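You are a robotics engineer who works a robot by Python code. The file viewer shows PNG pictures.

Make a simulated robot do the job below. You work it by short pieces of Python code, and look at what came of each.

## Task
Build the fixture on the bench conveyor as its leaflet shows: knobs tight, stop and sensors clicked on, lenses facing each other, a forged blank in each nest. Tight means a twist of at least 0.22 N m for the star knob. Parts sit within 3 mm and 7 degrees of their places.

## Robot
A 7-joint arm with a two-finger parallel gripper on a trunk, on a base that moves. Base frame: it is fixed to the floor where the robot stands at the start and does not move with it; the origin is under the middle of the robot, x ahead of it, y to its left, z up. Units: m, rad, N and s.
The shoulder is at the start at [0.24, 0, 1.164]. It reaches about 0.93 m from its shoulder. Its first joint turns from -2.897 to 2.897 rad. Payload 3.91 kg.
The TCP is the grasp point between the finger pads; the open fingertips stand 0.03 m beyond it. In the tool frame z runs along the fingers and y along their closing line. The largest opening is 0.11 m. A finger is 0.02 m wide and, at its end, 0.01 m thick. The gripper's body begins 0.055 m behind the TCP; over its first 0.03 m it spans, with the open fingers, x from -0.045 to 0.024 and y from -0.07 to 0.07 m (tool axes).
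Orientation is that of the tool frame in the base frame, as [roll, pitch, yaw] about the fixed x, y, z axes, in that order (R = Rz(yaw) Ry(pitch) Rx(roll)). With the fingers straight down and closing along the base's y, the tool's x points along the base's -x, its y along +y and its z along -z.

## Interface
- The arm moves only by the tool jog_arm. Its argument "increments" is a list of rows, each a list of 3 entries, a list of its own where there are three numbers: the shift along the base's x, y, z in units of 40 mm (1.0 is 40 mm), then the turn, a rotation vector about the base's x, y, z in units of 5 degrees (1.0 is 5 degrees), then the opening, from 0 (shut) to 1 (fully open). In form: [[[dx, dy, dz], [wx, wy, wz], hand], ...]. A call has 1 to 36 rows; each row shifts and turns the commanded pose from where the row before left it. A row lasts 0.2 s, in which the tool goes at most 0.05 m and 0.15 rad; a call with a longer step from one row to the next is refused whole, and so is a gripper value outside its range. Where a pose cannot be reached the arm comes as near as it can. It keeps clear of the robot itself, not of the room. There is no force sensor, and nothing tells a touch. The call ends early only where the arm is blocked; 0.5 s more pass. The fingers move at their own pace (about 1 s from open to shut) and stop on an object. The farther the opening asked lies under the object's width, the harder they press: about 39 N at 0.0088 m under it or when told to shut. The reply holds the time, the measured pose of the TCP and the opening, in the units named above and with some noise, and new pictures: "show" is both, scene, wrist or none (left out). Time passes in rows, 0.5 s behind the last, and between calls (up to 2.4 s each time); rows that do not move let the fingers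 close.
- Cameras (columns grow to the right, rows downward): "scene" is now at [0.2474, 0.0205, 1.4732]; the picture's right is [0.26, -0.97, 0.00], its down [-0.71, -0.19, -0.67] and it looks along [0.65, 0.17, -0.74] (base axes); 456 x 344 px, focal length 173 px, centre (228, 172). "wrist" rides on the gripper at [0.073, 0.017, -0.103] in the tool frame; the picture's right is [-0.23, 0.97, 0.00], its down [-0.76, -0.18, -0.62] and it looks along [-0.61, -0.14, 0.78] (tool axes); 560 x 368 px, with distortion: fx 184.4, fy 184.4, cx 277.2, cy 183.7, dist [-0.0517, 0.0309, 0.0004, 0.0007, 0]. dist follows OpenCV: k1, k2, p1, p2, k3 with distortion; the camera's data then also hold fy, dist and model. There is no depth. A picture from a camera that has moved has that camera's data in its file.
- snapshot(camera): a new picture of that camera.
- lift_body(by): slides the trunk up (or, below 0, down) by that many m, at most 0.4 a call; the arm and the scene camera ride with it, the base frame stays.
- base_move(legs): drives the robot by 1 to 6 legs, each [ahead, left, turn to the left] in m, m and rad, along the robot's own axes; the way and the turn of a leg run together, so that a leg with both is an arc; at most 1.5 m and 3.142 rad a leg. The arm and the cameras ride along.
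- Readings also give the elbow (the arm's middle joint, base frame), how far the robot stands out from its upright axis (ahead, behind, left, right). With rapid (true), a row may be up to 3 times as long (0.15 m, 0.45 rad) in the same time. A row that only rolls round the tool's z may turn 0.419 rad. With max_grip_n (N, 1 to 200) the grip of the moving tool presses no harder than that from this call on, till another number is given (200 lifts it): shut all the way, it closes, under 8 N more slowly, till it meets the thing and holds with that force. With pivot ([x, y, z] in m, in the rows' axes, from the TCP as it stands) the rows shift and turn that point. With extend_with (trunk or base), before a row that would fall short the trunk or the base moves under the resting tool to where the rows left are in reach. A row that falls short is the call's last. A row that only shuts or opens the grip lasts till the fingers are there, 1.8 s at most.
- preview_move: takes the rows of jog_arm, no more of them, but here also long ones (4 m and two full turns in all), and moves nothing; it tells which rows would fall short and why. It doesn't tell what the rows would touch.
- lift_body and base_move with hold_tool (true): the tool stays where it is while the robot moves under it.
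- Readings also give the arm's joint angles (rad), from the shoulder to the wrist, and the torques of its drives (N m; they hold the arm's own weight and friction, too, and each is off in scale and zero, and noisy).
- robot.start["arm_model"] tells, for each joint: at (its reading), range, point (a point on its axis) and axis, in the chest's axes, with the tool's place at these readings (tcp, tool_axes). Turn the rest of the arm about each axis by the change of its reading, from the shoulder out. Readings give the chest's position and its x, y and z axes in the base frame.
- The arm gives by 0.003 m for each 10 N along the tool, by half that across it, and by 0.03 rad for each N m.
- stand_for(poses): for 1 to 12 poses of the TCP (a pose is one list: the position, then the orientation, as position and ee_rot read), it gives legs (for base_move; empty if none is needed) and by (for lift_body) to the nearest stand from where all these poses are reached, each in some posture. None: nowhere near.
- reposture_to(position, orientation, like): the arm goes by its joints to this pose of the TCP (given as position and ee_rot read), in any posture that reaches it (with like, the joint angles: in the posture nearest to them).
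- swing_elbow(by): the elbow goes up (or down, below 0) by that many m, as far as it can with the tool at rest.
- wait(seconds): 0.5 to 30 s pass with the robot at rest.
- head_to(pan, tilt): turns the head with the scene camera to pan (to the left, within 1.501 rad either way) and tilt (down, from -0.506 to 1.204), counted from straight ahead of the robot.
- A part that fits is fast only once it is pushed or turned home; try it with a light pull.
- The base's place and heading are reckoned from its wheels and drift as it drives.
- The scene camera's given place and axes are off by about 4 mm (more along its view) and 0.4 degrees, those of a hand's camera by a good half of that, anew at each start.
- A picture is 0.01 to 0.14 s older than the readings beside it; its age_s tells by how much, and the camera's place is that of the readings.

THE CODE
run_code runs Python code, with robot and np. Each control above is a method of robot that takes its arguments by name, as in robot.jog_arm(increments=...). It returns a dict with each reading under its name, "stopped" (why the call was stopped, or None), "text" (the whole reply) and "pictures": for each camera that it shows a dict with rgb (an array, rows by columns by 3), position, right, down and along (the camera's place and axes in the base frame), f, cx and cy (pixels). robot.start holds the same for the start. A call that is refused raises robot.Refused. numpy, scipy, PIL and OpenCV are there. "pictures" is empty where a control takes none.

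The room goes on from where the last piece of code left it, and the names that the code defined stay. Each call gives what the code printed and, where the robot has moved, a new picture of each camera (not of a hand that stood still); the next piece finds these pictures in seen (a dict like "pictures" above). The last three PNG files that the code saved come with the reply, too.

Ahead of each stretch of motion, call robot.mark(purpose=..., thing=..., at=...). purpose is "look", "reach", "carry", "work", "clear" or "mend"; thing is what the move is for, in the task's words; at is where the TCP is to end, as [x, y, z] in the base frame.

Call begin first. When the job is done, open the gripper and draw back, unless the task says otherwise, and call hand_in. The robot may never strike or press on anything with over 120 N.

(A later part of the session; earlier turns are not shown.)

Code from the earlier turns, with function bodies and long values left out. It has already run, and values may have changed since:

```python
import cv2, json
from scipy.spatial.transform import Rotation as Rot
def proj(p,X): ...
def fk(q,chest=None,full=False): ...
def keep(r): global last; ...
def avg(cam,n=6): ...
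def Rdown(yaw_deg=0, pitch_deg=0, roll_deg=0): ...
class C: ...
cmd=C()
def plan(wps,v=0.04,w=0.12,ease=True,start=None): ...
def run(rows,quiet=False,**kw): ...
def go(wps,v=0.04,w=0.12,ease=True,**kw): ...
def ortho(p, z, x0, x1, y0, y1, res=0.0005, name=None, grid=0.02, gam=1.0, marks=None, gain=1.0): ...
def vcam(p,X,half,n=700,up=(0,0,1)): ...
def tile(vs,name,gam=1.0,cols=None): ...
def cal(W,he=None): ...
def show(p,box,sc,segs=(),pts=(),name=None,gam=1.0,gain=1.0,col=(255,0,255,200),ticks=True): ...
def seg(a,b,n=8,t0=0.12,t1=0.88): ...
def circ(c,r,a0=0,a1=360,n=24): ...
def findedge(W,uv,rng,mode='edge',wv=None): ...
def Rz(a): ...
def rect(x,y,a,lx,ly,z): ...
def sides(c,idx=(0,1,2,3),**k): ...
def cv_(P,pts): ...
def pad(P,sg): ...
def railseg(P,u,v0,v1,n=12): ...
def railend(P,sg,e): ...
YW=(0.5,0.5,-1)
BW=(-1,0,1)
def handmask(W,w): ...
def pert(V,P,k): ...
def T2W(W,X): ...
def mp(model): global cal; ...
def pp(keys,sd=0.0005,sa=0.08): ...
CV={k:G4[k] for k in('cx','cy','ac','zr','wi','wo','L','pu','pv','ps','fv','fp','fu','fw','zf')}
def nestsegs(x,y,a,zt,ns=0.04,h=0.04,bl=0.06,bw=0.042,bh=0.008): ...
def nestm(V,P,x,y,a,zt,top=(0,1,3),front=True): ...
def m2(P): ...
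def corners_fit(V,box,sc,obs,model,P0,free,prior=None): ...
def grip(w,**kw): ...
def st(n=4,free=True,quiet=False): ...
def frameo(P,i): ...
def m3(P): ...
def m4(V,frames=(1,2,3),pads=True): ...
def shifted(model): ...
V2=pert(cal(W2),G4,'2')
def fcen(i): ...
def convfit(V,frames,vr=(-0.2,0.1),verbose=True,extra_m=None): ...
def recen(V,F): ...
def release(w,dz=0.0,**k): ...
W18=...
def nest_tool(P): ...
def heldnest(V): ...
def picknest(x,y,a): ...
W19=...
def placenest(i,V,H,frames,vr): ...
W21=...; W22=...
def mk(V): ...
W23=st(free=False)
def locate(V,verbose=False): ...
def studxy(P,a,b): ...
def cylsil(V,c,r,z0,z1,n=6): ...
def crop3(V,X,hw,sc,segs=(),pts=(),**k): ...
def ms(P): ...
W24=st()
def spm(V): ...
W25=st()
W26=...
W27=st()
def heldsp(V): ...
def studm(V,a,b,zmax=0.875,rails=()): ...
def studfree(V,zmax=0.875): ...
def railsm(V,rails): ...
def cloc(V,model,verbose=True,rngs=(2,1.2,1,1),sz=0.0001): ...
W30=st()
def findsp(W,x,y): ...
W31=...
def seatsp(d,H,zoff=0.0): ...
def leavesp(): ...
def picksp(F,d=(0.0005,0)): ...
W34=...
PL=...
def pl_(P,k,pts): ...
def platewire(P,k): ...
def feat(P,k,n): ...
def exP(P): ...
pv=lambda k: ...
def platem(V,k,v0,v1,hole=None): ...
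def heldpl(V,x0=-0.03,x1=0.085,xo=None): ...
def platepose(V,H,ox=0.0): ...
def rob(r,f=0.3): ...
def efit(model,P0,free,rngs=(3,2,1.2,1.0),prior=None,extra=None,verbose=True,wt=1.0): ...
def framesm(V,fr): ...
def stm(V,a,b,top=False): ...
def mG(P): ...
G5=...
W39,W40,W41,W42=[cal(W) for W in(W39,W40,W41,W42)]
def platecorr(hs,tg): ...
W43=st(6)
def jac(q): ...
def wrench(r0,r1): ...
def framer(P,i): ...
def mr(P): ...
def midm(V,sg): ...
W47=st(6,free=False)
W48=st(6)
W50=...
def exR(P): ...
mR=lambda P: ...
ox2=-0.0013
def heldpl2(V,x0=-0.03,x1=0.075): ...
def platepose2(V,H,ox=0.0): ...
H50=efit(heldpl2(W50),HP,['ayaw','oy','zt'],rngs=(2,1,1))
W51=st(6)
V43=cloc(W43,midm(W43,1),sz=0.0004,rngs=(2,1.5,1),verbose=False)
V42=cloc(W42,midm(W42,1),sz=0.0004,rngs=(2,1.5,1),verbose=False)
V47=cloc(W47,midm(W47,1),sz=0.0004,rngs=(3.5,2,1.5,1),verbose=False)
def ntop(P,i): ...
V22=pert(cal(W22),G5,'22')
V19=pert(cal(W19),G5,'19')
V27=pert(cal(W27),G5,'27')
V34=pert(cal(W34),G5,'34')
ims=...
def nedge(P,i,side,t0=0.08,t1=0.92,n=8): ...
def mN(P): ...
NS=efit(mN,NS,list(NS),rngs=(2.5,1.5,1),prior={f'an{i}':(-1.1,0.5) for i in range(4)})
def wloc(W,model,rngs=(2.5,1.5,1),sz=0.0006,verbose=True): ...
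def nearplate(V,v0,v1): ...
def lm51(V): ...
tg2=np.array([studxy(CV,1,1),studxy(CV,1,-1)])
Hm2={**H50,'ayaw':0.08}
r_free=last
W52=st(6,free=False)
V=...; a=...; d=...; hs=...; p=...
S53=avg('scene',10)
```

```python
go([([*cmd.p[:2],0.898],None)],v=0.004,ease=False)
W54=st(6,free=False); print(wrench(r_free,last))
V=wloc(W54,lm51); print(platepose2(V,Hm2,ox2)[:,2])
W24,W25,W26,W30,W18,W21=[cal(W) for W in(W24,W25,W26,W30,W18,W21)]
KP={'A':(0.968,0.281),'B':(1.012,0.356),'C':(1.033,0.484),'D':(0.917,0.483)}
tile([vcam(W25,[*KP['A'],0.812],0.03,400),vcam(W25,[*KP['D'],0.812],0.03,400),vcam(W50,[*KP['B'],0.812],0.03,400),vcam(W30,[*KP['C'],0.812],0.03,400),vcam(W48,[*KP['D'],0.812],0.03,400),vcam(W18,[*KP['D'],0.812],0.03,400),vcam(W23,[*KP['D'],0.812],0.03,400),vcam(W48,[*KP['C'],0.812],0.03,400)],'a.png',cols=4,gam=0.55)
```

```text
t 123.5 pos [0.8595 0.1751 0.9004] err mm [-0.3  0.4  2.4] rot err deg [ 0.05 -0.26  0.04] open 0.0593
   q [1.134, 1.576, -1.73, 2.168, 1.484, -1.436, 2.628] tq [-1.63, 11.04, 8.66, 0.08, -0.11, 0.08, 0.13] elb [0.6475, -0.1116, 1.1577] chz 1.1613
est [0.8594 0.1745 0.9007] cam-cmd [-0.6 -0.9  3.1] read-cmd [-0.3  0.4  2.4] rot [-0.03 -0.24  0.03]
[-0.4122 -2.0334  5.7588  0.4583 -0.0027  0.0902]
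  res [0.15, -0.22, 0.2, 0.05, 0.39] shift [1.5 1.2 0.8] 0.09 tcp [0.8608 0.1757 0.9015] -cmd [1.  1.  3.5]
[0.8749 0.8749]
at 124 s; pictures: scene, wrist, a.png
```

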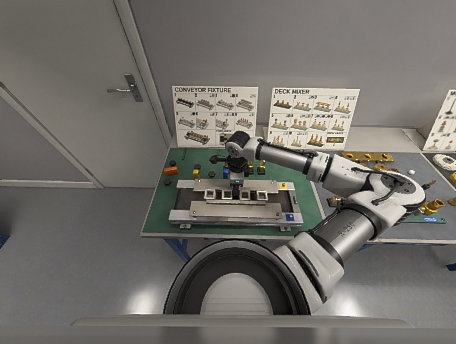

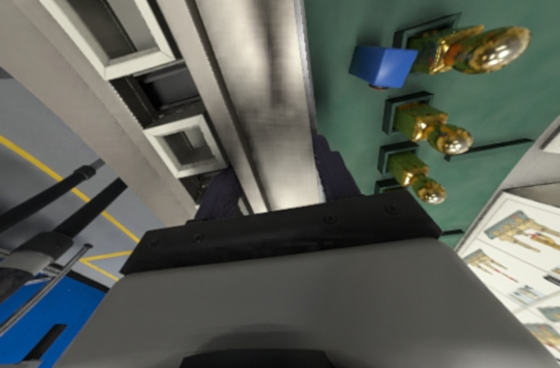

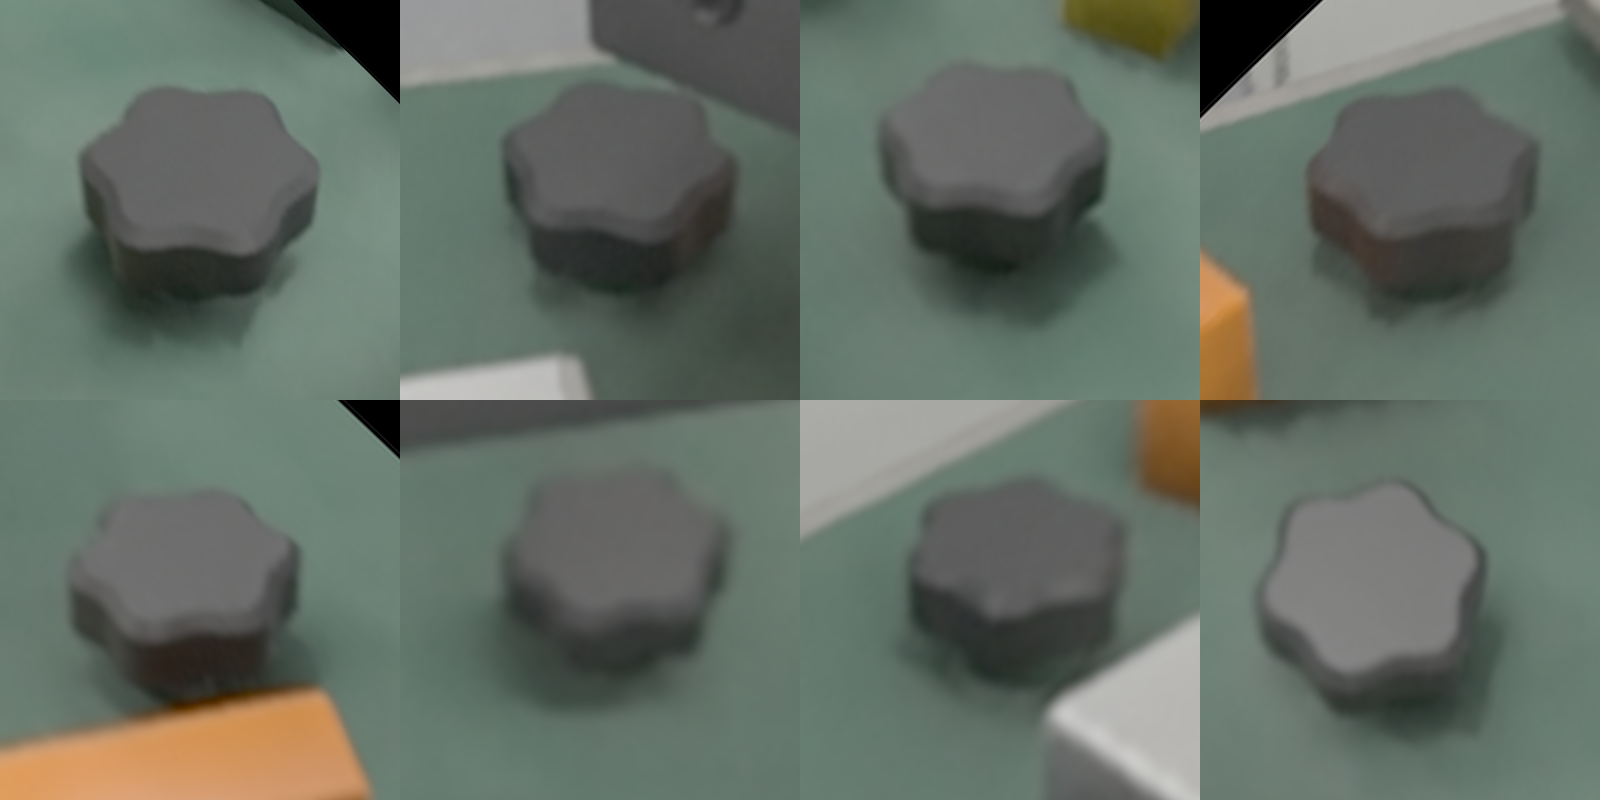

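```python
def lobes(x,y,ph,z,R0,A,a0,a1,n=30):
    t=np.linspace(a0,a1,n); r=R0+A*np.cos(np.radians(6*(t-ph))); return np.c_[x+r*np.cos(np.radians(t)),y+r*np.sin(np.radians(t)),0*t+z]
GW=(-1,1.6,-0.6)
def knobsil(V,P,k,half=65):
    c=np.array([P['x'+k],P['y'+k]]); d=c-V['position'][:2]; an=np.degrees(np.arctan2(d[1],d[0]))
    return [(V,lobes(*c,P['a'+k],P['kz'],P['R0'],P['A'],an+a,an+b,16),'edge',GW) for a,b in((-95,-30),(-30,30),(30,95))]
KV={'A':[W30,W24,W25,V2],'B':[W30,W24,W50,V2],'C':[W48,W30,V2],'D':[W48,W24,W25,W18]}
K=dict(kz=0.8195,R0=0.0163,A=0.0012)
tile([ortho(KV[k][0],0.820,KP[k][0]-0.03,KP[k][0]+0.03,KP[k][1]-0.03,KP[k][1]+0.03,0.00015,grid=0.01,gam=0.55) for k in 'ABCD'],'a.png')
```

```text
at 124 s; pictures: a.png
```

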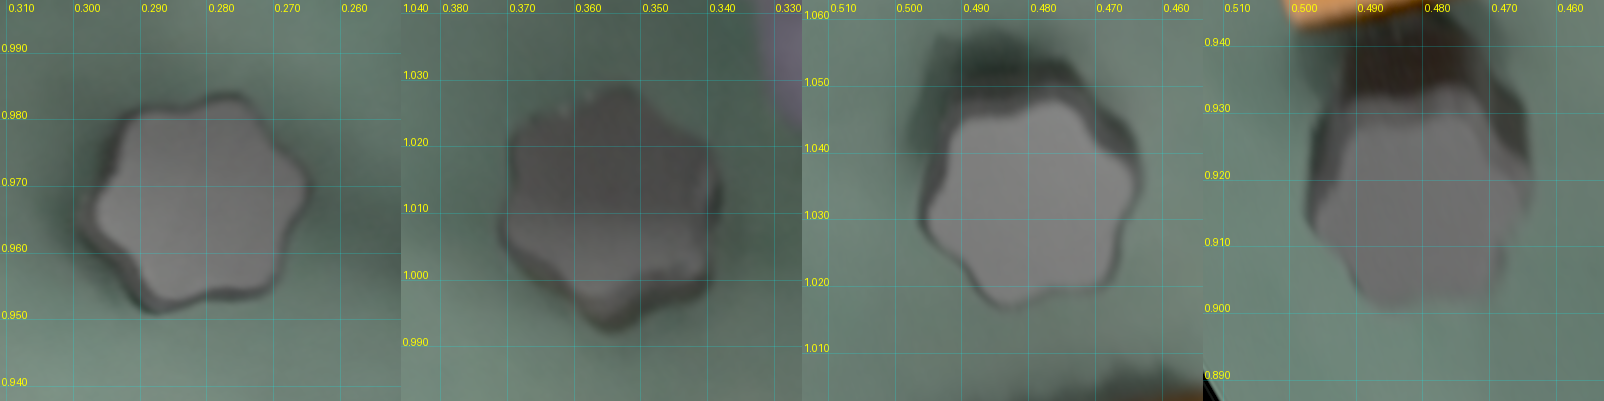

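```python
K.update(xA=0.9675,yA=0.281,aA=38,xB=1.012,yB=0.355,aB=55,xC=1.033,yC=0.480,aC=40,xD=0.917,yD=0.481,aD=40)
def mK(P): return sum([knobsil(V,P,k) for k in 'ABCD' for V in KV[k]],[])
K=efit(mK,K,list(K),rngs=(2,1.5,1)); print(K['_res'])
def kwire(P,k): return [lobes(P['x'+k],P['y'+k],P['a'+k],P['kz'],P['R0'],P['A'],0,360,72),lobes(P['x'+k],P['y'+k],P['a'+k],P['kz']-0.010,P['R0'],P['A'],0,360,72),circ([P['x'+k],P['y'+k],0.801],0.009)]
ims=[]
for V,k in((W30,'A'),(W25,'A'),(W50,'B'),(W30,'C'),(W48,'C'),(W25,'D')):
    v=vcam(V,[K['x'+k],K['y'+k],0.812],0.028,400); ims.append(show(v,(0,0,400,400),1,kwire(K,k),gam=0.55))
tile(ims,'a.png',cols=3)
print(fk(last['joint angles'])[0], last['text'])
```

```text
rms 0.21 n 632 | kz 0.8221(0.1), R0 0.0160(0.0), A 0.0011(0.0), xA 0.9668(0.1), yA 0.2826(0.1), aA 38.93(0.46), xB 1.0108(0.1), yB 0.3544(0.1), aB 54.16(0.77), xC 1.0348(0.1), yC 0.4801(0.1), aC 42.35(0.57), xD 0.9191(0.1), yD 0.4810(0.1), aD 38.80(0.68)
[-0.16, -0.88, -0.46, 0.09, 0.63, 0.74, 0.41, -0.17, 0.05, -0.11, 0.17, 0.6, -0.14, -0.46, -0.07, 0.48, 0.45, 0.27, -0.18, None, -0.54, 0.36, 0.21, 0.18, 0.35, -0.1, -0.06, -0.16, -0.47, -0.03, 0.35, 0.11, -0.1, 0.77, 0.1, 0.02, 0.22, -0.12, -0.62, -0.12, -0.6, -0.18, -0.46, -0.02, 0.35]
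[ 0.4949 -0.0221 -0.2599] time_s: 123.5
position: [0.8595, 0.1751, 0.9004]
ee_rot: [3.137, -0.001, 1.55]
opening: 0.0593
joint angles: [1.134, 1.576, -1.73, 2.168, 1.484, -1.436, 2.628]
joint torques: [-1.63, 11.04, 8.66, 0.08, -0.11, 0.08, 0.13]
elbow: [0.6475, -0.1116, 1.1577]
joints allow a turn about the tool's z of: [0.349, -5.585]
trunk travel left (down, up): [-0.679, 0.004]
robot x, y, heading: [0.2229, 0.1997, -0.002]
stands out: [0.692, 0.34, 0.34, 0.379]
chest position: [0.3637, 0.1989, 1.1613]
chest axes: [[1.0, -0.0025, 0.0002], [0.0025, 1.0, 0.0], [-0.0002, 0.0, 1.0]]
head pan, tilt: [0.0, 0.901]
at 124 s; pictures: a.png
```

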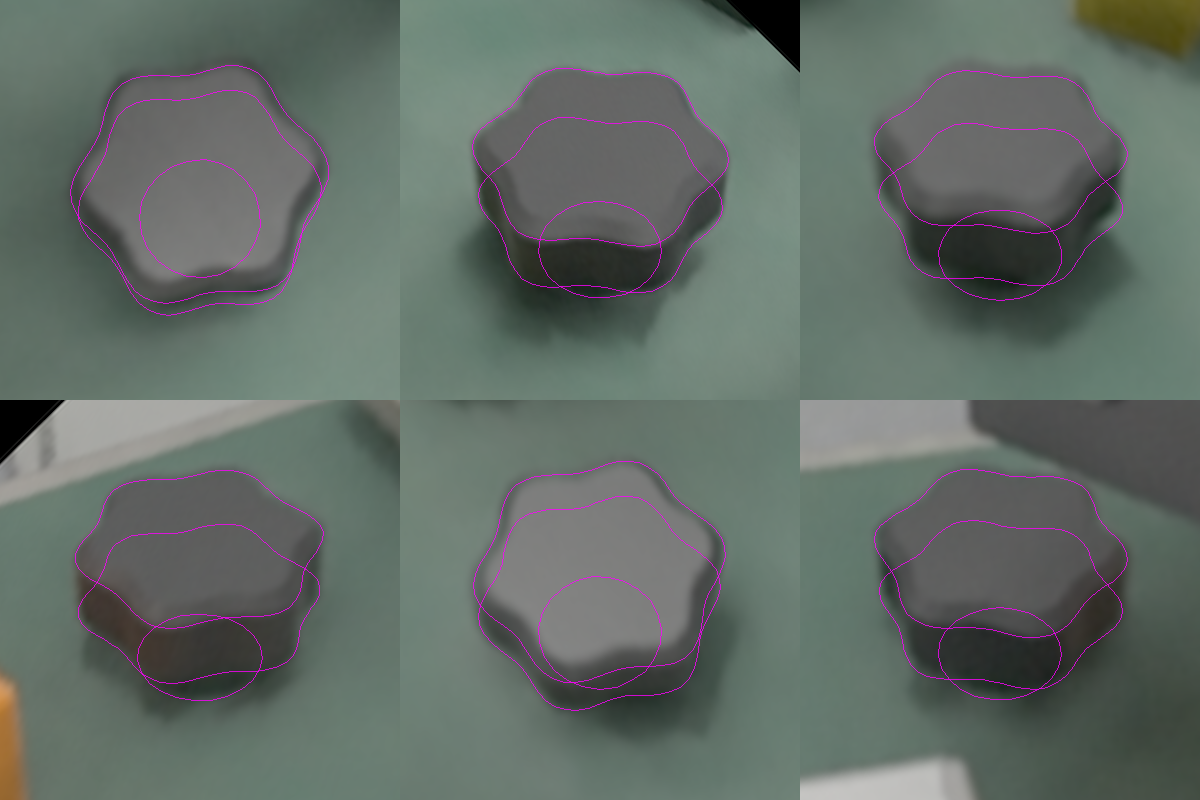

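```python
p=cmd.p.copy()
robot.mark(purpose='clear',thing='second guide plate',at=[p[0],p[1],0.945])
run(plan([(cmd.p+[0,0,0.002],None,None)])+[[[0,0,0],[0,0,0],0.070/0.11]],quiet=True)
x,y,a=K['xA'],K['yA'],K['aA']+60
robot.mark(purpose='reach',thing='star knob',at=[x,y,0.839])
wp=[([p[0],p[1],0.94],None),([0.875,0.19,0.955],Rdown(-70)),([0.92,0.235,0.958],Rdown(10),0.06),([x-0.003,y-0.003,0.935],Rdown(a-8),0.048),([x,y,0.915],Rdown(a)),([x,y,0.88],None,None,0.025)]
rows=plan(wp,w=0.145); print(len(rows),robot.preview_move(increments=rows[:36])['text']); run(rows)
W55=st()
def findknob(W,k):
    F=efit(lambda P:knobsil(W,P,k),K,['x'+k,'y'+k,'a'+k],rngs=(2.5,1.5,1)); print(F['_res']); return F
F=findknob(W55,'A')
show(W55,(170,40,390,220),4,kwire(F,'A'),name='a.png',gam=0.7);
```

```text
27 every row is in reach
t 130.2 pos [0.9662 0.2832 0.8801] err mm [-0.6  0.6  0.1] rot err deg [-0.14  0.19 -0.12] open 0.0483
   q [0.705, 1.504, -1.719, 1.747, 1.478, -1.442, -0.672] tq [-1.14, 14.23, 9.93, 0.76, 0.02, -0.09, 0.11] elb [0.7619, -0.0086, 1.1367] chz 1.165
est [0.9665 0.2829 0.8799] cam-cmd [-0.8 -0.3 -0.1] read-cmd [-0.6  0.6  0.1] rot [-0.19  0.12 -0.13]
rms 0.16 n 47 | xA 0.9656(0.1), yA 0.2826(0.1), aA 41.08(1.27)
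[0.17, -0.11, 0.31]
at 130 s; pictures: scene, wrist, a.png
```

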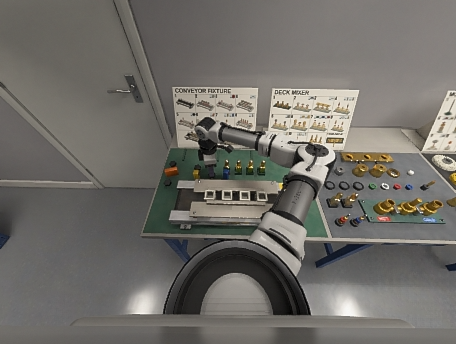

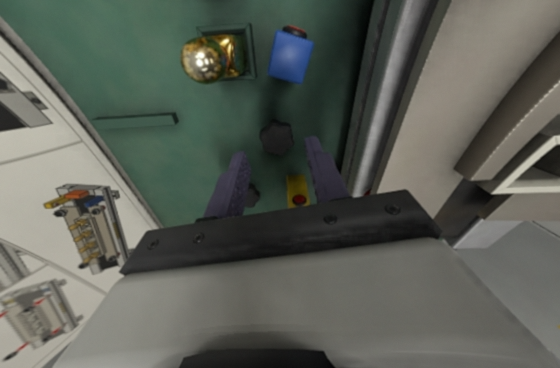

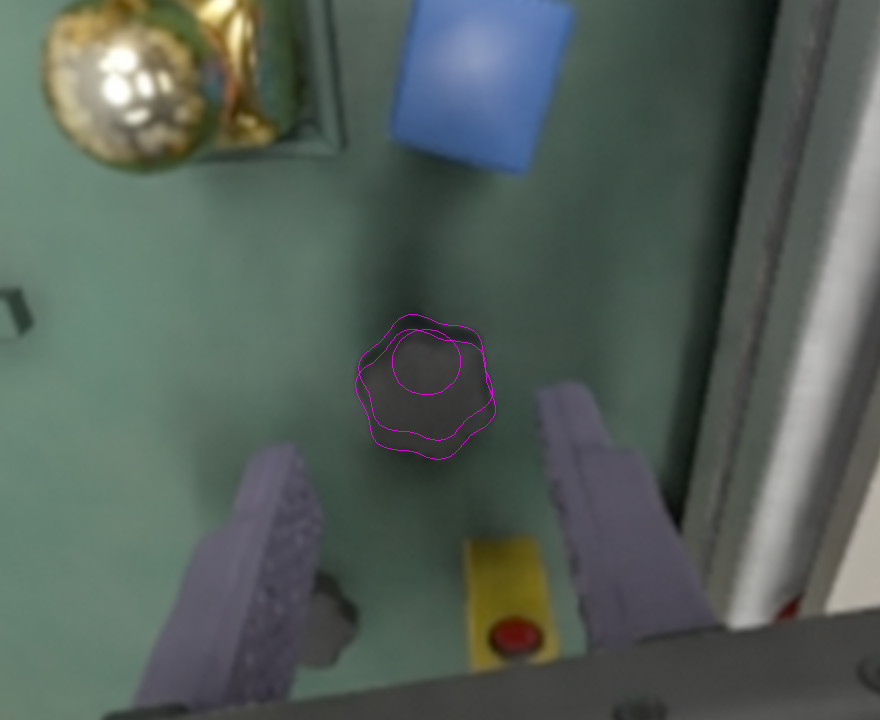

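```python
def pickknob(F,k,yaw):
    x,y=F['x'+k]+0.0003,F['y'+k]
    go([([x,y,0.86],Rdown(yaw)),([x,y,0.839],None)],v=0.018,quiet=True)
    W=st(); F2=findknob(W,k)
    o=W['tR'].T@(np.array([F2['x'+k],F2['y'+k],K['kz']])-W['tp']); print('in tool',o)
    if np.abs(o[:2]).max()>0.004 or None in F2['_res']: return None,W
    grip(0.0,quiet=True); print('open',last['opening'])
    return (o if 0.027<last['opening']<0.034 else None),st(quiet=True)
def heldkn(V):
    def f(P):
        return [(V,T2W(V,lobes(P['ox'],P['oy'],P['a'],P['zt'],K['R0'],K['A'],135,240,24))),(V,T2W(V,lobes(P['ox'],P['oy'],P['a'],P['zt']+0.010,K['R0'],K['A'],-45,40,20)))]
    return f
o,W56=pickknob(F,'A',100)
if o is not None:
    HK=dict(ox=o[0],oy=0,a=0,zt=o[2]); H=efit(heldkn(W56),HK,['ox','oy','a'],rngs=(2,1.2,1)); print(H['_res'])
    c=studxy(CV,1,1); p=cmd.p.copy(); Y0=180
    c2=c-(Rdown(Y0)@[H['ox'],0,0])[:2]
    robot.mark(purpose='carry',thing='star knob',at=[*c,0.925])
    go([([p[0],p[1],0.90],None),([0.95,0.29,0.94],Rdown(115)),([*(c2+[0.008,-0.004]),0.955],Rdown(Y0-8)),([*c2,0.95],Rdown(Y0)),([*c2,0.942],None,None,0.02)],w=0.145)
    W57=st()
    H=efit(heldkn(W57),H,['ox','oy','a'],rngs=(1.5,1)); print(H['_res'])
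    tile([show(W56,(225,105,325,205),6,[m[1] for m in heldkn(W56)(H)],gam=0.6),show(W57,(225,105,325,205),6,[m[1] for m in heldkn(W57)(H)]+[circ([*c,0.8815],0.005)],gam=0.6)],'a.png')
```

```text
est [0.9662 0.2833 0.8385] cam-cmd [ 0.6  0.1 -1.4] read-cmd [-0.2  1.4 -0.2] rot [-0.17  0.14  0.04]
rms 0.20 n 35 | xA 0.9656(0.1), yA 0.2813(0.1), aA 39.00(1.05)
[-0.03, 0.21, 0.04]
in tool [0.0018 0.0009 0.0164]
open 0.0325
rms 0.13 n 33 | ox 0.0013(0.1), oy -0.0001(0.2), a 0.06(1.22)
[0.07, 0.06]
t 135.3 pos [0.8777 0.3241 0.9424] err mm [-1.5 -0.1  0.4] rot err deg [-0.26 -0.17 -0.  ] open 0.0325
   q [0.728, 1.602, -1.621, 2.058, 1.571, -1.515, -1.815] tq [-0.81, 11.84, 9.26, -0.1, -0.08, 0.04, 0.12] elb [0.7577, -0.0131, 1.1706] chz 1.1589
est [0.8784 0.3245 0.9422] cam-cmd [-1.5  0.4  0.5] read-cmd [-1.5 -0.1  0.4] rot [-0.2  -0.13  0.01]
rms 0.18 n 41 | ox 0.0015(0.1), oy 0.0003(0.2), a 0.26(1.41)
[-0.6, -0.3]
at 135 s; pictures: scene, wrist, a.png
```

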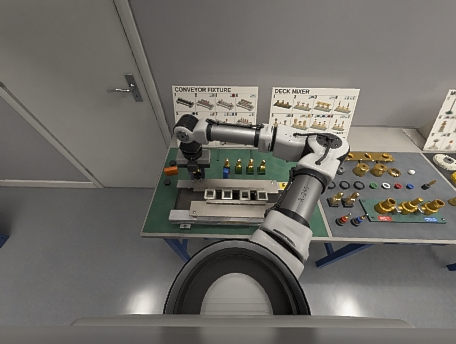

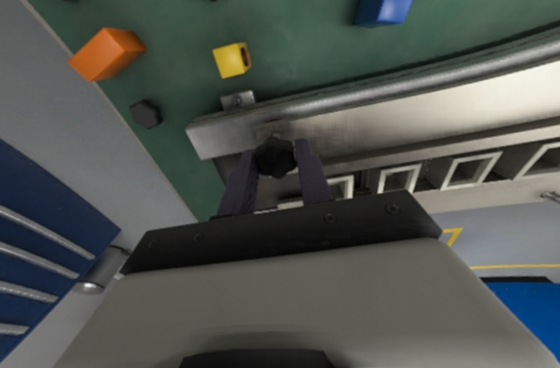

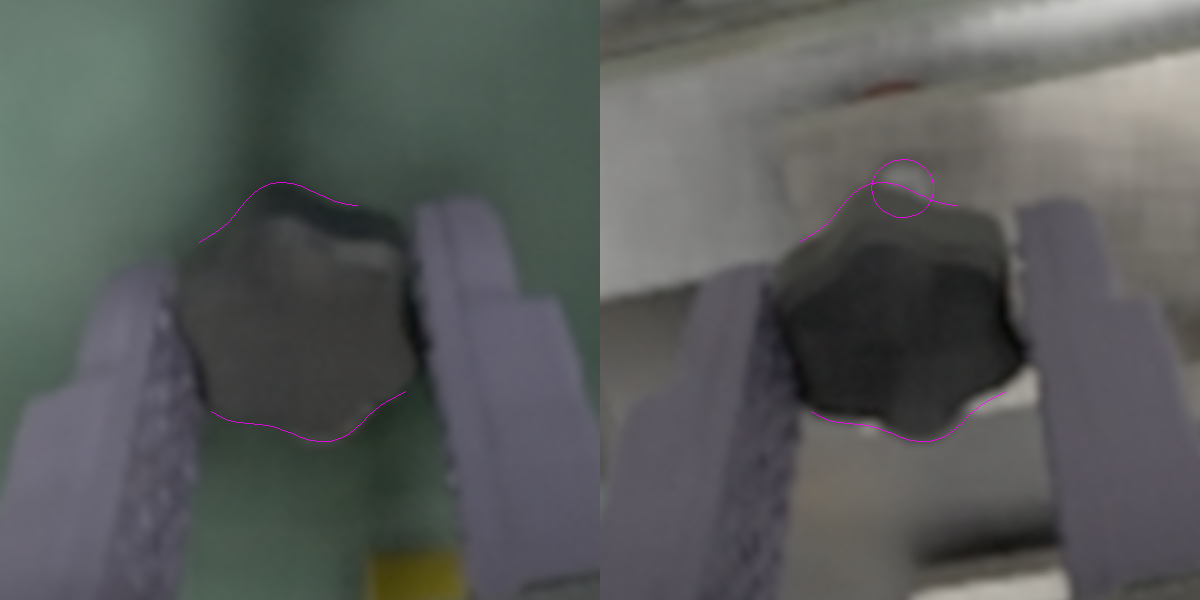

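```python
def lm57(V): return [(V,railseg(CV,CV['wo'],0.175,0.235,10)),(V,railend(CV,1,1)),(V,railseg(CV,CV['wi'],0.2,0.235,8)),(V,nedge(NS,2,1,0.2,0.9)),(V,nedge(NS,1,1,0.2,0.9)),(V,nedge(NS,1,3,0.1,0.8)),(V,nedge(NS,1,0)),(V,nedge(NS,2,0)),(V,railseg(CV,CV['wo'],-0.05,0.1,10))]
V=wloc(W57,lm57)
print(c-T2W(V,[H['ox'],0,0.038])[:2], c-T2W(W57,[H['ox'],0,0.038])[:2])
show(V,(160,50,560,230),4,[m[1] for m in lm57(V)]+[circ([*c,0.8815],0.005)],name='a.png',gam=0.8);
```

```text
res [-0.19, -0.15, -0.04, -0.05, 0.09, 0.2, -0.15, -0.2, -0.29] shift [-0.7 -0.5  0.4] 0.17 tcp [0.8777 0.324  0.9426] -cmd [-1.5 -0.2  0.6]
[0.0012 0.0003] [ 0.0005 -0.0002]
at 135 s; pictures: a.png
```

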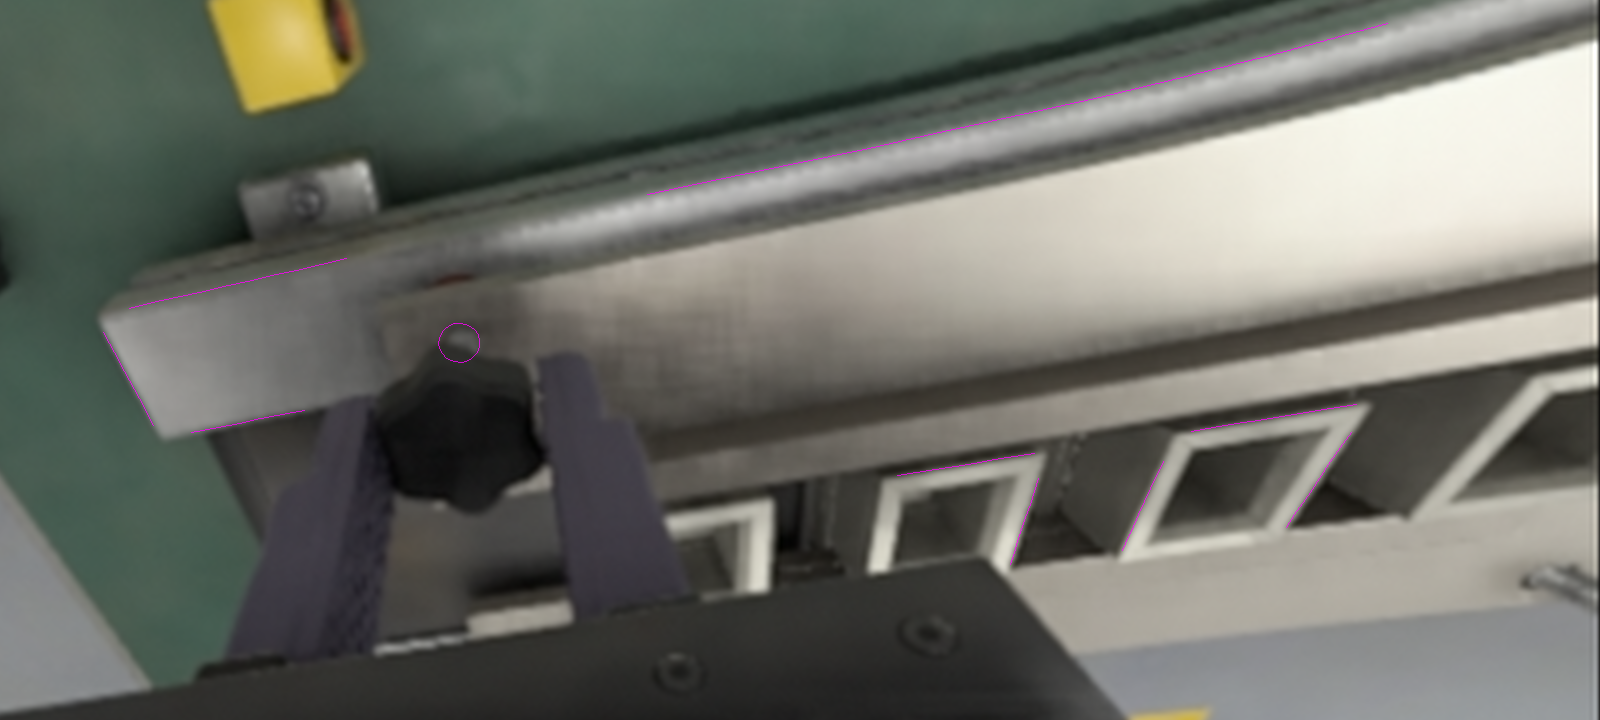

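```python
r_free=last
p=cmd.p[:2]+[0.001,0.0002]
go([([*p,0.936],None),([*p,0.927],None)],v=0.005)
W58=st(free=False); print(wrench(r_free,last))
V=wloc(W58,lm57)
H58=efit(heldkn(W58),H,['ox','oy','a'],rngs=(1.5,1))
print(c-T2W(V,[H['ox'],0,0.038])[:2])
```

```text
t 136.6 pos [0.8784 0.3249 0.9269] err mm [-1.8  0.5 -0.1] rot err deg [-0.26 -0.06 -0.17] open 0.0325
   q [0.724, 1.58, -1.649, 2.049, 1.539, -1.501, -1.817] tq [-1.28, 11.97, 9.82, 0.17, -0.19, 0.36, 0.06] elb [0.7546, -0.0142, 1.1629] chz 1.1588
est [0.8781 0.3234 0.927 ] cam-cmd [-2.4 -2.5  0. ] read-cmd [-1.8  0.5 -0.1] rot [-0.33 -0.05 -0.05]
[ 0.2771 -0.8891 -0.6293 -0.0987  0.2379 -0.0614]
  res [-0.53, -0.18, 0.07, -0.1, 0.21, 0.15, -0.13, -0.38, -0.44] shift [1.1 1.  0. ] 0.15 tcp [0.8792 0.3244 0.927 ] -cmd [-1.  -0.1 -0. ]
rms 0.19 n 32 | ox 0.0019(0.1), oy 0.0004(0.2), a 1.27(1.30)
[-0.0002  0.    ]
at 137 s; pictures: scene, wrist
```

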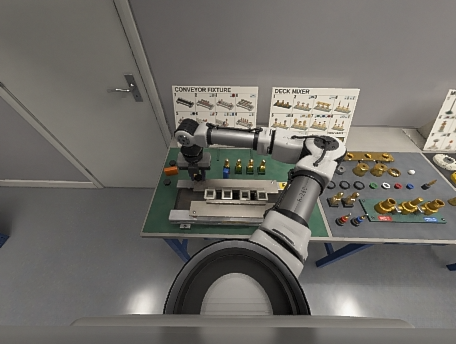

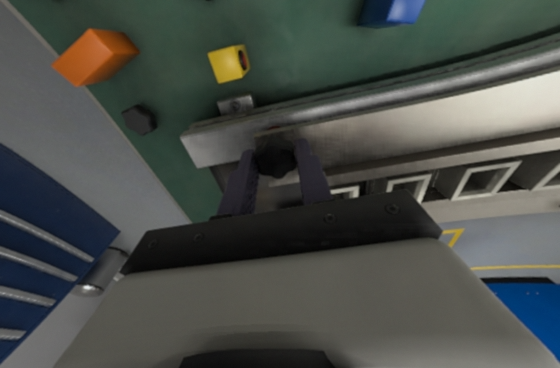

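```python
go([([*cmd.p[:2],0.920],None)],v=0.004,ease=False)
W59=st(free=False); print(wrench(r_free,last))
V=wloc(W59,lm57)
H59=efit(heldkn(W59),H,['ox','oy','a'],rngs=(1.5,1))
print(c-T2W(V,[H['ox'],0,0.038])[:2])
```

```text
t 137.3 pos [0.8779 0.3243 0.9247] err mm [-2.3 -0.1  4.7] rot err deg [-0.49 -0.23 -0.06] open 0.0325
   q [0.719, 1.574, -1.658, 2.046, 1.532, -1.501, -1.815] tq [-1.92, 10.19, 7.9, -0.12, -0.47, 1.1, 0.06] elb [0.7573, -0.0148, 1.157] chz 1.1597
est [0.8777 0.3237 0.9246] cam-cmd [-2.6 -1.4  4.5] read-cmd [-2.3 -0.1  4.7] rot [-0.51 -0.08 -0.03]
[-1.076  -2.8394  6.8697 -0.3359  0.4097 -0.0637]
  res [-0.16, -0.1, 0.09, 0.0, 0.11, 0.15, -0.09, -0.39, -0.17] shift [ 0.8  0.4 -0.8] 0.11 tcp [0.8785 0.3241 0.9238] -cmd [-1.6 -0.3  3.8]
rms 0.20 n 38 | ox 0.0017(0.1), oy 0.0004(0.3), a -0.02(1.52)
[0.0004 0.0004]
at 137 s; pictures: scene, wrist
```

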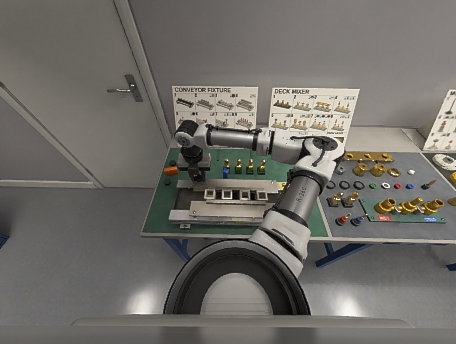

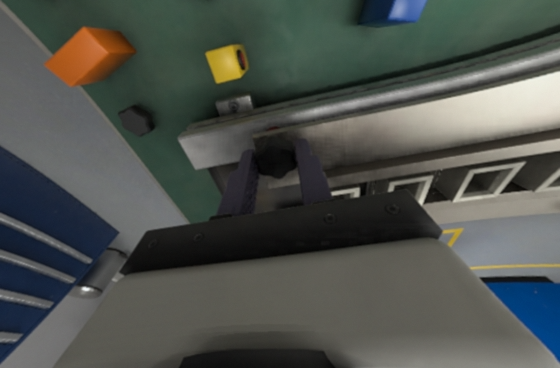

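```python
def turn(deg,dz=0.0,piv=None,step=20,g=None,quiet=True,pre=None,post=None,**kw):
    n=max(1,int(np.ceil(abs(deg)/step-1e-9))); g_=cmd.g if g is None else g/0.11
    rows=list(pre or [])+[[[0,0,dz/n/0.04],[0,0,deg/n/5],g_] for i in range(n)]+list(post or [])
    if piv is None: return run(rows,quiet=quiet,**kw)
    pv=np.array(piv,float); r=keep(robot.jog_arm(increments=rows,pivot=pv.tolist(),**kw)); c0=cmd.p+pv
    for d,w,gg in rows:
        Rr=Rot.from_rotvec(np.array(w)*np.radians(5)).as_matrix(); dd=np.array(d)*0.04
        cmd.p=c0+dd+Rr@(cmd.p-c0); c0=c0+dd; cmd.R=Rr@cmd.R; cmd.g=gg
    if r['stopped']: print('STOPPED',r['stopped'])
    return r
def yawof(R): return np.degrees(np.arctan2(-R[1,0],-R[0,0]))
def rep(tag=''):
    W=st(2,free=False,quiet=True); r=last
    print(tag,'t',r['time_s'],'yaw %.1f'%yawof(cmd.R),'tcp',W['tp'],'err',((W['tp']-cmd.p)*1e3).round(1),'rot',np.degrees(Rot.from_matrix(W['tR']@cmd.R.T).as_rotvec()).round(2),'q7',r['joint angles'][6],'tq',r['joint torques'],'open',r['opening'])
    return W
robot.mark(purpose='work',thing='star knob',at=[*c,0.919])
turn(-90,0.001,piv=cmd.R@[0.0015,0,0],step=8.5); Wa=rep()
turn(-90,-0.0005,piv=cmd.R@[0.0015,0,0],step=8.5); Wb=rep()
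print(last['joint angles'])
```

```text
t 139.9 yaw 90.0 tcp [0.88   0.3251 0.9232] err [-1.7 -0.8  2.2] rot [-0.14  0.27  0.51] q7 -0.262 tq [-1.47, 11.07, 8.14, 0.05, -0.68, 0.35, 0.1] open 0.0325
 t 142.5 yaw 0.0 tcp [0.8827 0.3236 0.9229] err [-0.5 -0.8  2.4] rot [0.24 0.01 0.01] q7 1.306 tq [-2.06, 10.78, 7.27, 0.31, 0.07, 0.38, 0.14] open 0.0325
[0.73, 1.487, -1.611, 2.037, 1.48, -1.571, 1.306]
at 142 s; pictures: scene, wrist
```

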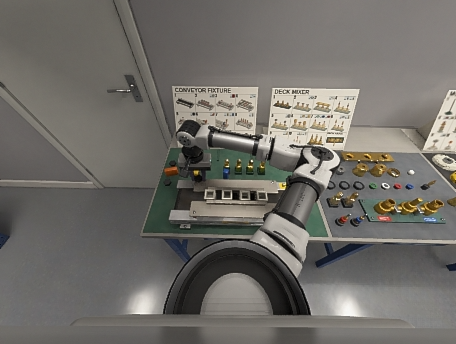

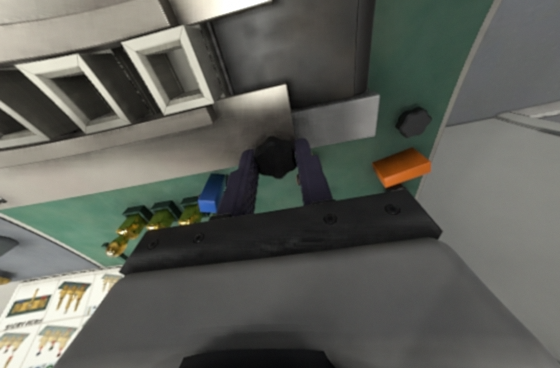

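```python
PF=dict(u1=CV['su']-PL['hu'],v1=0.,a1=0.,u2=-(CV['su']-PL['hu']),v2=0.,a2=0.,pz=0.8815,pl=0.335,pw=0.0596)
def plrect(P,i,z=None):
    c=cv_(CV,[[P[f'u{i}'],P[f'v{i}'],0]])[0]; return rect(c[0],c[1],CV['ac']+P[f'a{i}'],P['pw'],P['pl'],P['pz'] if z is None else z)
OCC=[] # boxes in conveyor frame: (umin,umax,vmin,vmax,zmin,zmax)
for sg in(1,-1):
    OCC+=[(*sorted((sg*0.0225,sg*0.082)),-0.1675,0.1675,0.8735,0.8815),(*sorted((sg*0.0225,sg*0.0355)),-0.11,0.11,0.8815,0.894),(*sorted((sg*0.0504,sg*0.089)),-0.245,0.245,0.82,0.8615)]
    for e in(1,-1): OCC.append((sg*0.07-0.005,sg*0.07+0.005,e*0.15-0.005,e*0.15+0.005,0.88,0.896))
    OCC.append((sg*0.07-0.006,sg*0.07+0.006,-0.206,-0.194,0.8615,0.877))
for i in range(4): v=-0.099+0.066*i; OCC.append((-0.0207,0.0207,v-0.0193,v+0.0193,0.856,0.898))
def toloc(X): return (np.array(X)-[CV['cx'],CV['cy'],0])@Rz(CV['ac'])
def visible(V,X,mask,extra=()):
    X=np.atleast_2d(X); o=toloc(V['position']); x=toloc(X); d=o-x; L=np.linalg.norm(d,axis=1,keepdims=True); d=d/L
    ok=((X-V['position'])@V['along'])/L[:,0]>0.42
    for b in list(OCC)+list(extra):
        lo=np.array(b[0::2])-0.0015; hi=np.array(b[1::2])+0.0015
        own=((x>lo-0.001)&(x<hi+0.001)).all(1)
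        with np.errstate(divide='ignore',invalid='ignore'):
            t1=(lo-x)/d; t2=(hi-x)/d
        tn=np.minimum(t1,t2).max(1); tf=np.maximum(t1,t2).min(1)
        ok&=~((tf>np.maximum(tn,0))&~own)
    uv=proj(V,X).round().astype(int); ins=(uv[:,0]>=4)&(uv[:,0]<556)&(uv[:,1]>=4)&(uv[:,1]<364); ok&=ins
    ok[ok]&=mask[uv[ok,1],uv[ok,0]]>0
    return ok
def landmarks(P=None):
    P=P or PF; L=[]
    for sg in(1,-1):
        for v0,v1 in((-0.24,-0.17),(0.17,0.24)): L+=[(railseg(CV,sg*CV['wi'],v0,v1,12),)]
        for v0,v1 in((-0.24,-0.17),(-0.16,0),(0,0.16),(0.17,0.24)): L+=[(railseg(CV,sg*CV['wo'],v0,v1,12),)]
        L+=[(railend(CV,sg,1),),(railend(CV,sg,-1),)]
        L+=[(x,'edge',YW if sg>0 else BW) for x in sides(pad(CV,sg))]
    for i in range(4): L+=[(nedge(NS,i,s_,0.1,0.9,8),) for s_ in range(4)]
    for i in(1,2):
        c=plrect(P,i); o,inn=((0,2) if i==1 else (2,0))
        L+=[(seg(c[1],c[2],10),),(seg(c[3],c[0],10),),(seg(c[o],c[o+1],14,0.02,0.48),),(seg(c[o],c[o+1],14,0.52,0.98),),(seg(c[inn],c[inn+1],8,0.02,0.15),),(seg(c[inn],c[inn+1],8,0.85,0.98),)]
    return L
def vissel(W,held=0.024,extra=(),maxd=0.30):
    w=W['raw']['open']; m=handmask(W,w)
    if held:
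        pts=[(held*np.cos(t),held*np.sin(t),z) for t in np.arange(0,6.3,0.4) for z in(0.012,0.036)]
        cv2.fillConvexPoly(m,cv2.convexHull(proj(W,T2W(W,pts)).astype(np.int32)),0)
    sel=[]
    for j,l in enumerate(landmarks()):
        ok=visible(W,l[0],m,extra)&(np.linalg.norm(l[0]-W['position'],axis=1)<maxd); idx=np.flatnonzero(ok)
        if len(idx)>=4: 
            g=max(np.split(idx,np.flatnonzero(np.diff(idx)>1)+1),key=len)
            if len(g)>=4: sel.append((j,g))
    return sel
KOCC=[]
def aloc(W,held=0.024,verbose=True,sz=0.001,name=None):
    sel=vissel(W,held,KOCC); L=landmarks()
    mod=lambda V:[(V,L[j][0][g],*L[j][1:]) for j,g in sel]
    V=wloc(W,mod,rngs=(2.5,1.5,1),sz=sz,verbose=False)
    if verbose:
        r=[np.median((((proj(m[0],m[1])-e)*n).sum(1))[ok]) for m in mod(V) for e,n,ok in [findedge(m[0],proj(m[0],m[1]),1.2,*m[2:])] if ok.any()]
        print('  aloc n',len(sel),len(r),'mad %.2f'%np.median(np.abs(r)),'tcp',V['tp'],'-cmd',((V['tp']-W['raw']['cmdp'])*1e3).round(1))
    if name: show(V,(0,0,560,280),3,[m[1] for m in mod(V)],name=name,gam=0.8)
    return V
for W in(W57,W58,W59,Wa): V=aloc(W)
V=aloc(Wb,name='a.png')
for W in (Wa,Wb): efit(heldkn(W),H,['ox','oy','a'],rngs=(1.5,1))
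```

```text
aloc n 15 15 mad 0.15 tcp [0.8779 0.3239 0.9427] -cmd [-1.3 -0.3  0.7]
  aloc n 13 13 mad 0.20 tcp [0.8793 0.3244 0.927 ] -cmd [-0.9 -0.   0. ]
  aloc n 13 13 mad 0.20 tcp [0.8787 0.3242 0.9239] -cmd [-1.5 -0.3  3.9]
  aloc n 12 12 mad 0.17 tcp [0.8806 0.3256 0.924 ] -cmd [-1.1 -0.3  3. ]
  aloc n 18 18 mad 0.30 tcp [0.882  0.324  0.9235] -cmd [-1.2 -0.4  3. ]
rms 0.15 n 44 | ox 0.0015(0.1), oy 0.0001(0.2), a 0.30(1.40)
rms 0.17 n 44 | ox 0.0017(0.1), oy 0.0001(0.2), a 0.52(1.53)
at 142 s; pictures: a.png
```

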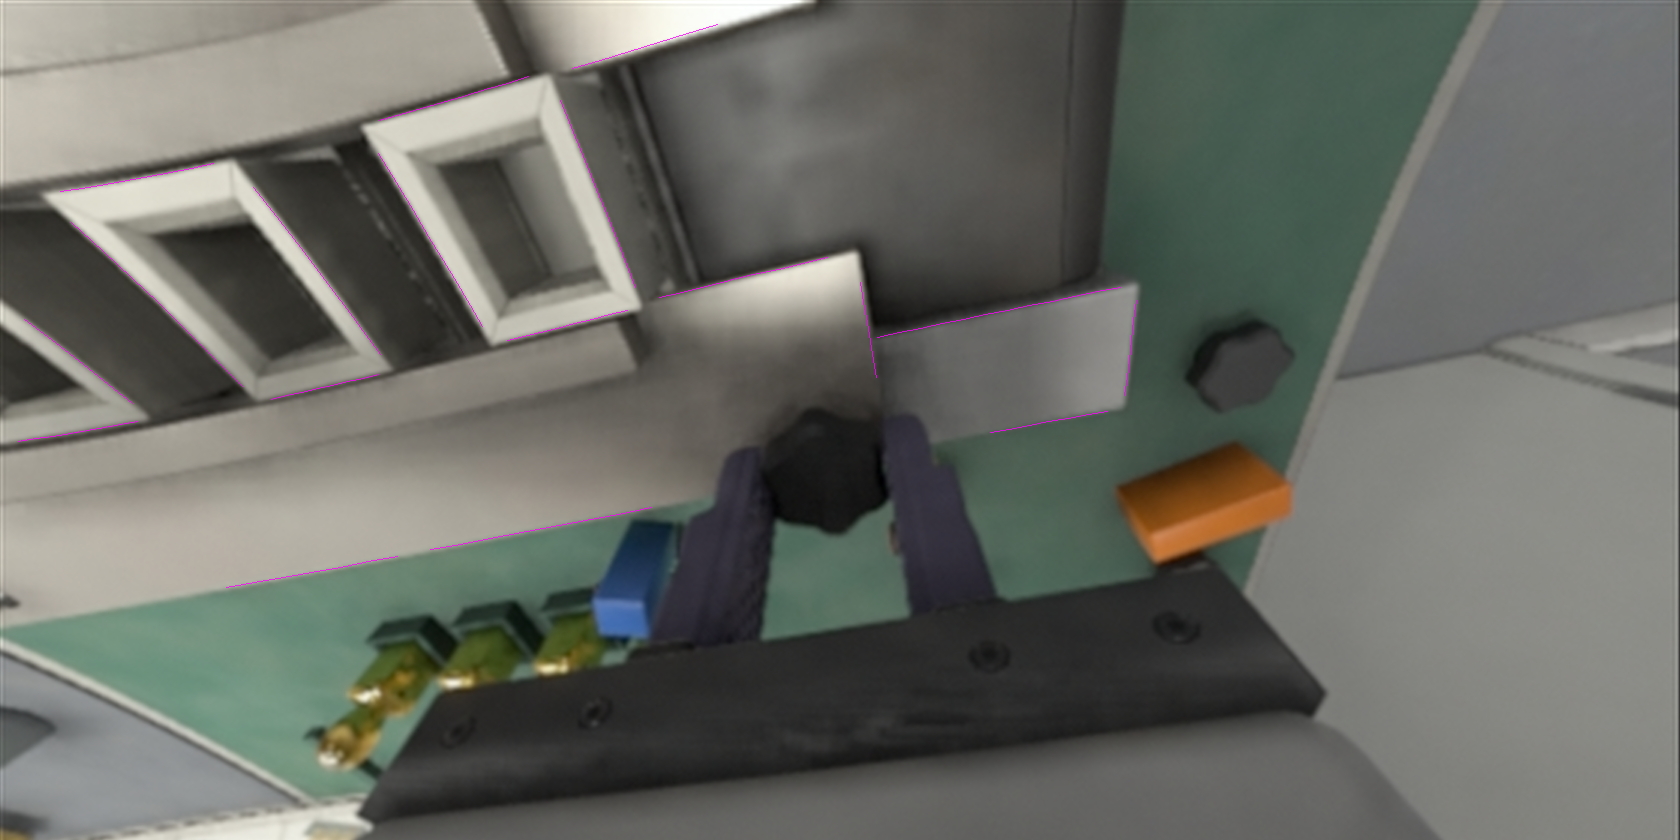

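```python
turn(-85,0.0005,piv=cmd.R@[0.0015,0,0],step=8.5); Wc=rep(); V=aloc(Wc)
def grow(w): return [[0,0,0],[0,0,0],w/0.11]
def rewind(target,deg=300):
    d=(np.array(target)-cmd.p)/0.04
    n=int(np.ceil(deg/23.5)); 
    rows=[grow(0.046),[d.tolist(),[0,0,0],0.046/0.11]] if np.abs(d).max()>0.005 else [grow(0.046)]
    rows+=[[[0,0,0],[0,0,deg/n/5],0.046/0.11] for i in range(n)]
    return run(rows,quiet=True)
rewind([c[0]+0.0011,c[1]+0.0003,0.9225]); Wd=rep(); V=aloc(Wd)
def knobfit(V,c,z0,a0=None):
    # free knob: height and lobe angle with the centre held on the stud
    best=None
    for a in (np.arange(0,60,10) if a0 is None else [a0]):
        def mm(P):
            d=c-V['position'][:2]; an=np.degrees(np.arctan2(d[1],d[0]))
            return [(V,lobes(c[0],c[1],P['a'],P['z'],K['R0'],K['A'],an-50,an+60,24)),(V,lobes(c[0],c[1],P['a'],P['z']-0.010,K['R0'],K['A'],an+135,an+225,20))]
        F=efit(mm,dict(a=a,z=z0),['a','z'],rngs=(2.5,1.5,1),verbose=False)
        sc=np.mean([np.where(ok,np.abs(((proj(m[0],m[1])-e)*n).sum(1)),1.5).mean() for m in mm(F) for e,n,ok in [findedge(m[0],proj(m[0],m[1]),1.5)]])
        if best is None or sc<best[0]: best=(sc,F,mm)
    print('  knob top z %.4f lobe %.1f score %.2f'%(best[1]['z'],best[1]['a']%60,best[0])); return best
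b=knobfit(V,c,0.906)
show(V,(215,95,335,205),7,[m[1] for m in b[2](b[1])],name='a.png',gam=0.6);
```

```text
t 144.8 yaw -85.0 tcp [0.8803 0.3222 0.9229] err [-1.5 -0.7  1.9] rot [-0.08 -0.24  0.35] q7 2.78 tq [-2.67, 10.85, 9.36, 0.33, -0.19, 0.84, 0.12] open 0.0325
  aloc n 10 10 mad 0.42 tcp [0.8807 0.3225 0.9243] -cmd [-1.1 -0.4  3.3]
 t 148.8 yaw -145.0 tcp [0.8805 0.3233 0.9237] err [-1.1 -1.3  1.2] rot [-0.09 -0.02  0.1 ] q7 -2.436 tq [-0.81, 11.91, 9.32, 0.44, -0.03, 0.0, 0.12] open 0.0464
  aloc n 7 7 mad 0.10 tcp [0.8817 0.3247 0.9244] -cmd [0.1 0.1 1.9]
  knob top z 0.9073 lobe 33.4 score 0.48
at 149 s; pictures: scene, wrist, a.png
```

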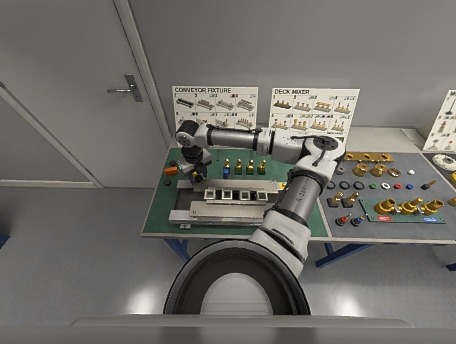

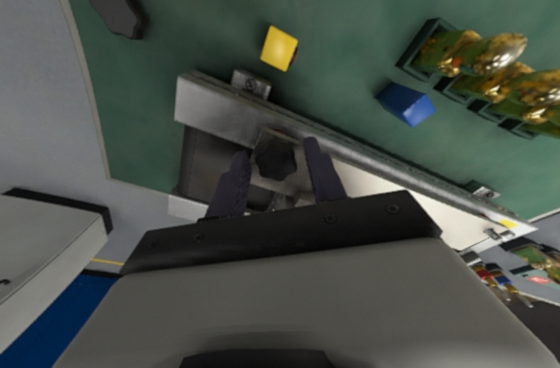

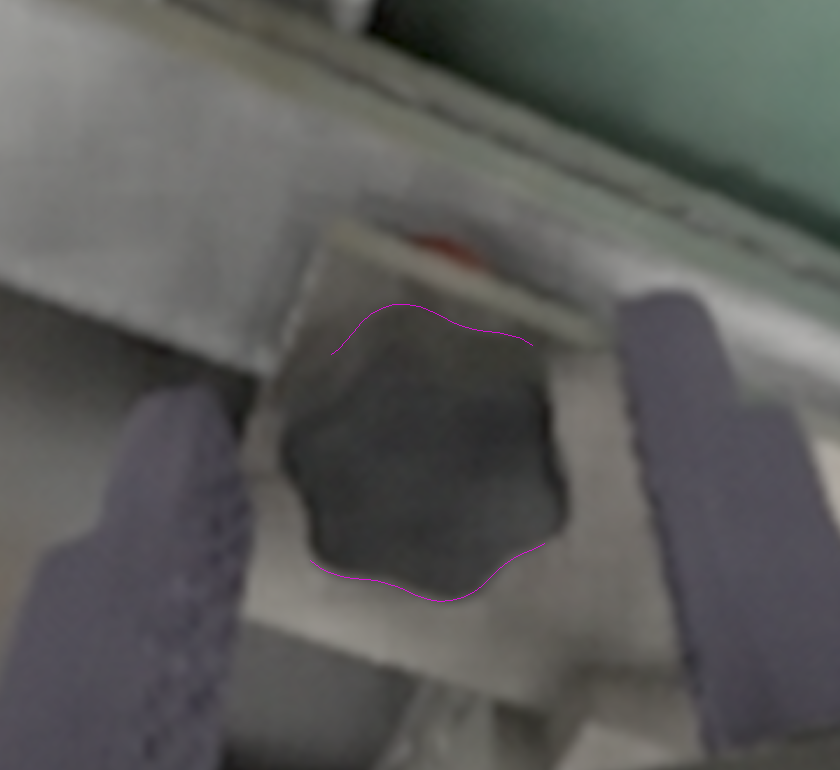

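```python
cmd_shift=[-0.0005,0,0]
run([[ [cmd_shift[0]/0.04,0,0],[0,0,0],cmd.g],grow(0.0)],quiet=True); We=rep('grip'); V=aloc(We); He=efit(heldkn(We),{**H,'ox':0,'zt':0.0168},['ox','oy','a'],rngs=(2,1.5,1))
turn(-150,-0.0025,step=22); Wf=rep(); V=aloc(Wf)
turn(-150,-0.0005,step=22); Wg=rep(); V=aloc(Wg); efit(heldkn(Wg),He,['ox','oy','a'],rngs=(2,1.5,1));
```

```text
grip t 149.9 yaw -145.0 tcp [0.8803 0.3232 0.9238] err [-0.8 -1.4  1.3] rot [-0.08 -0.03 -0.  ] q7 -2.435 tq [-1.09, 12.26, 9.35, 0.08, -0.01, -0.08, 0.08] open 0.0325
  aloc n 7 7 mad 0.20 tcp [0.8817 0.3245 0.9247] -cmd [ 0.6 -0.1  2.2]
rms 0.13 n 40 | ox -0.0008(0.1), oy -0.0001(0.2), a 0.75(1.30)
 t 151.7 yaw 65.0 tcp [0.8797 0.3232 0.9223] err [-1.4 -1.3  2.3] rot [0.02 0.13 0.06] q7 0.178 tq [-2.59, 10.52, 8.21, 0.24, -0.03, 0.51, 0.12] open 0.0325
  aloc n 9 9 mad 0.30 tcp [0.88   0.3231 0.9232] -cmd [-1.1 -1.5  3.2]
 t 153.6 yaw -85.0 tcp [0.8801 0.3234 0.9224] err [-1.  -1.1  2.9] rot [ 0.04 -0.14  0.07] q7 2.787 tq [-1.39, 10.7, 7.67, 1.04, -0.02, -0.14, 0.14] open 0.0325
  aloc n 11 10 mad 0.47 tcp [0.8798 0.3245 0.9223] -cmd [-1.2 -0.1  2.8]
rms 0.15 n 40 | ox -0.0010(0.1), oy 0.0003(0.2), a -0.19(1.39)
at 154 s; pictures: scene, wrist
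```

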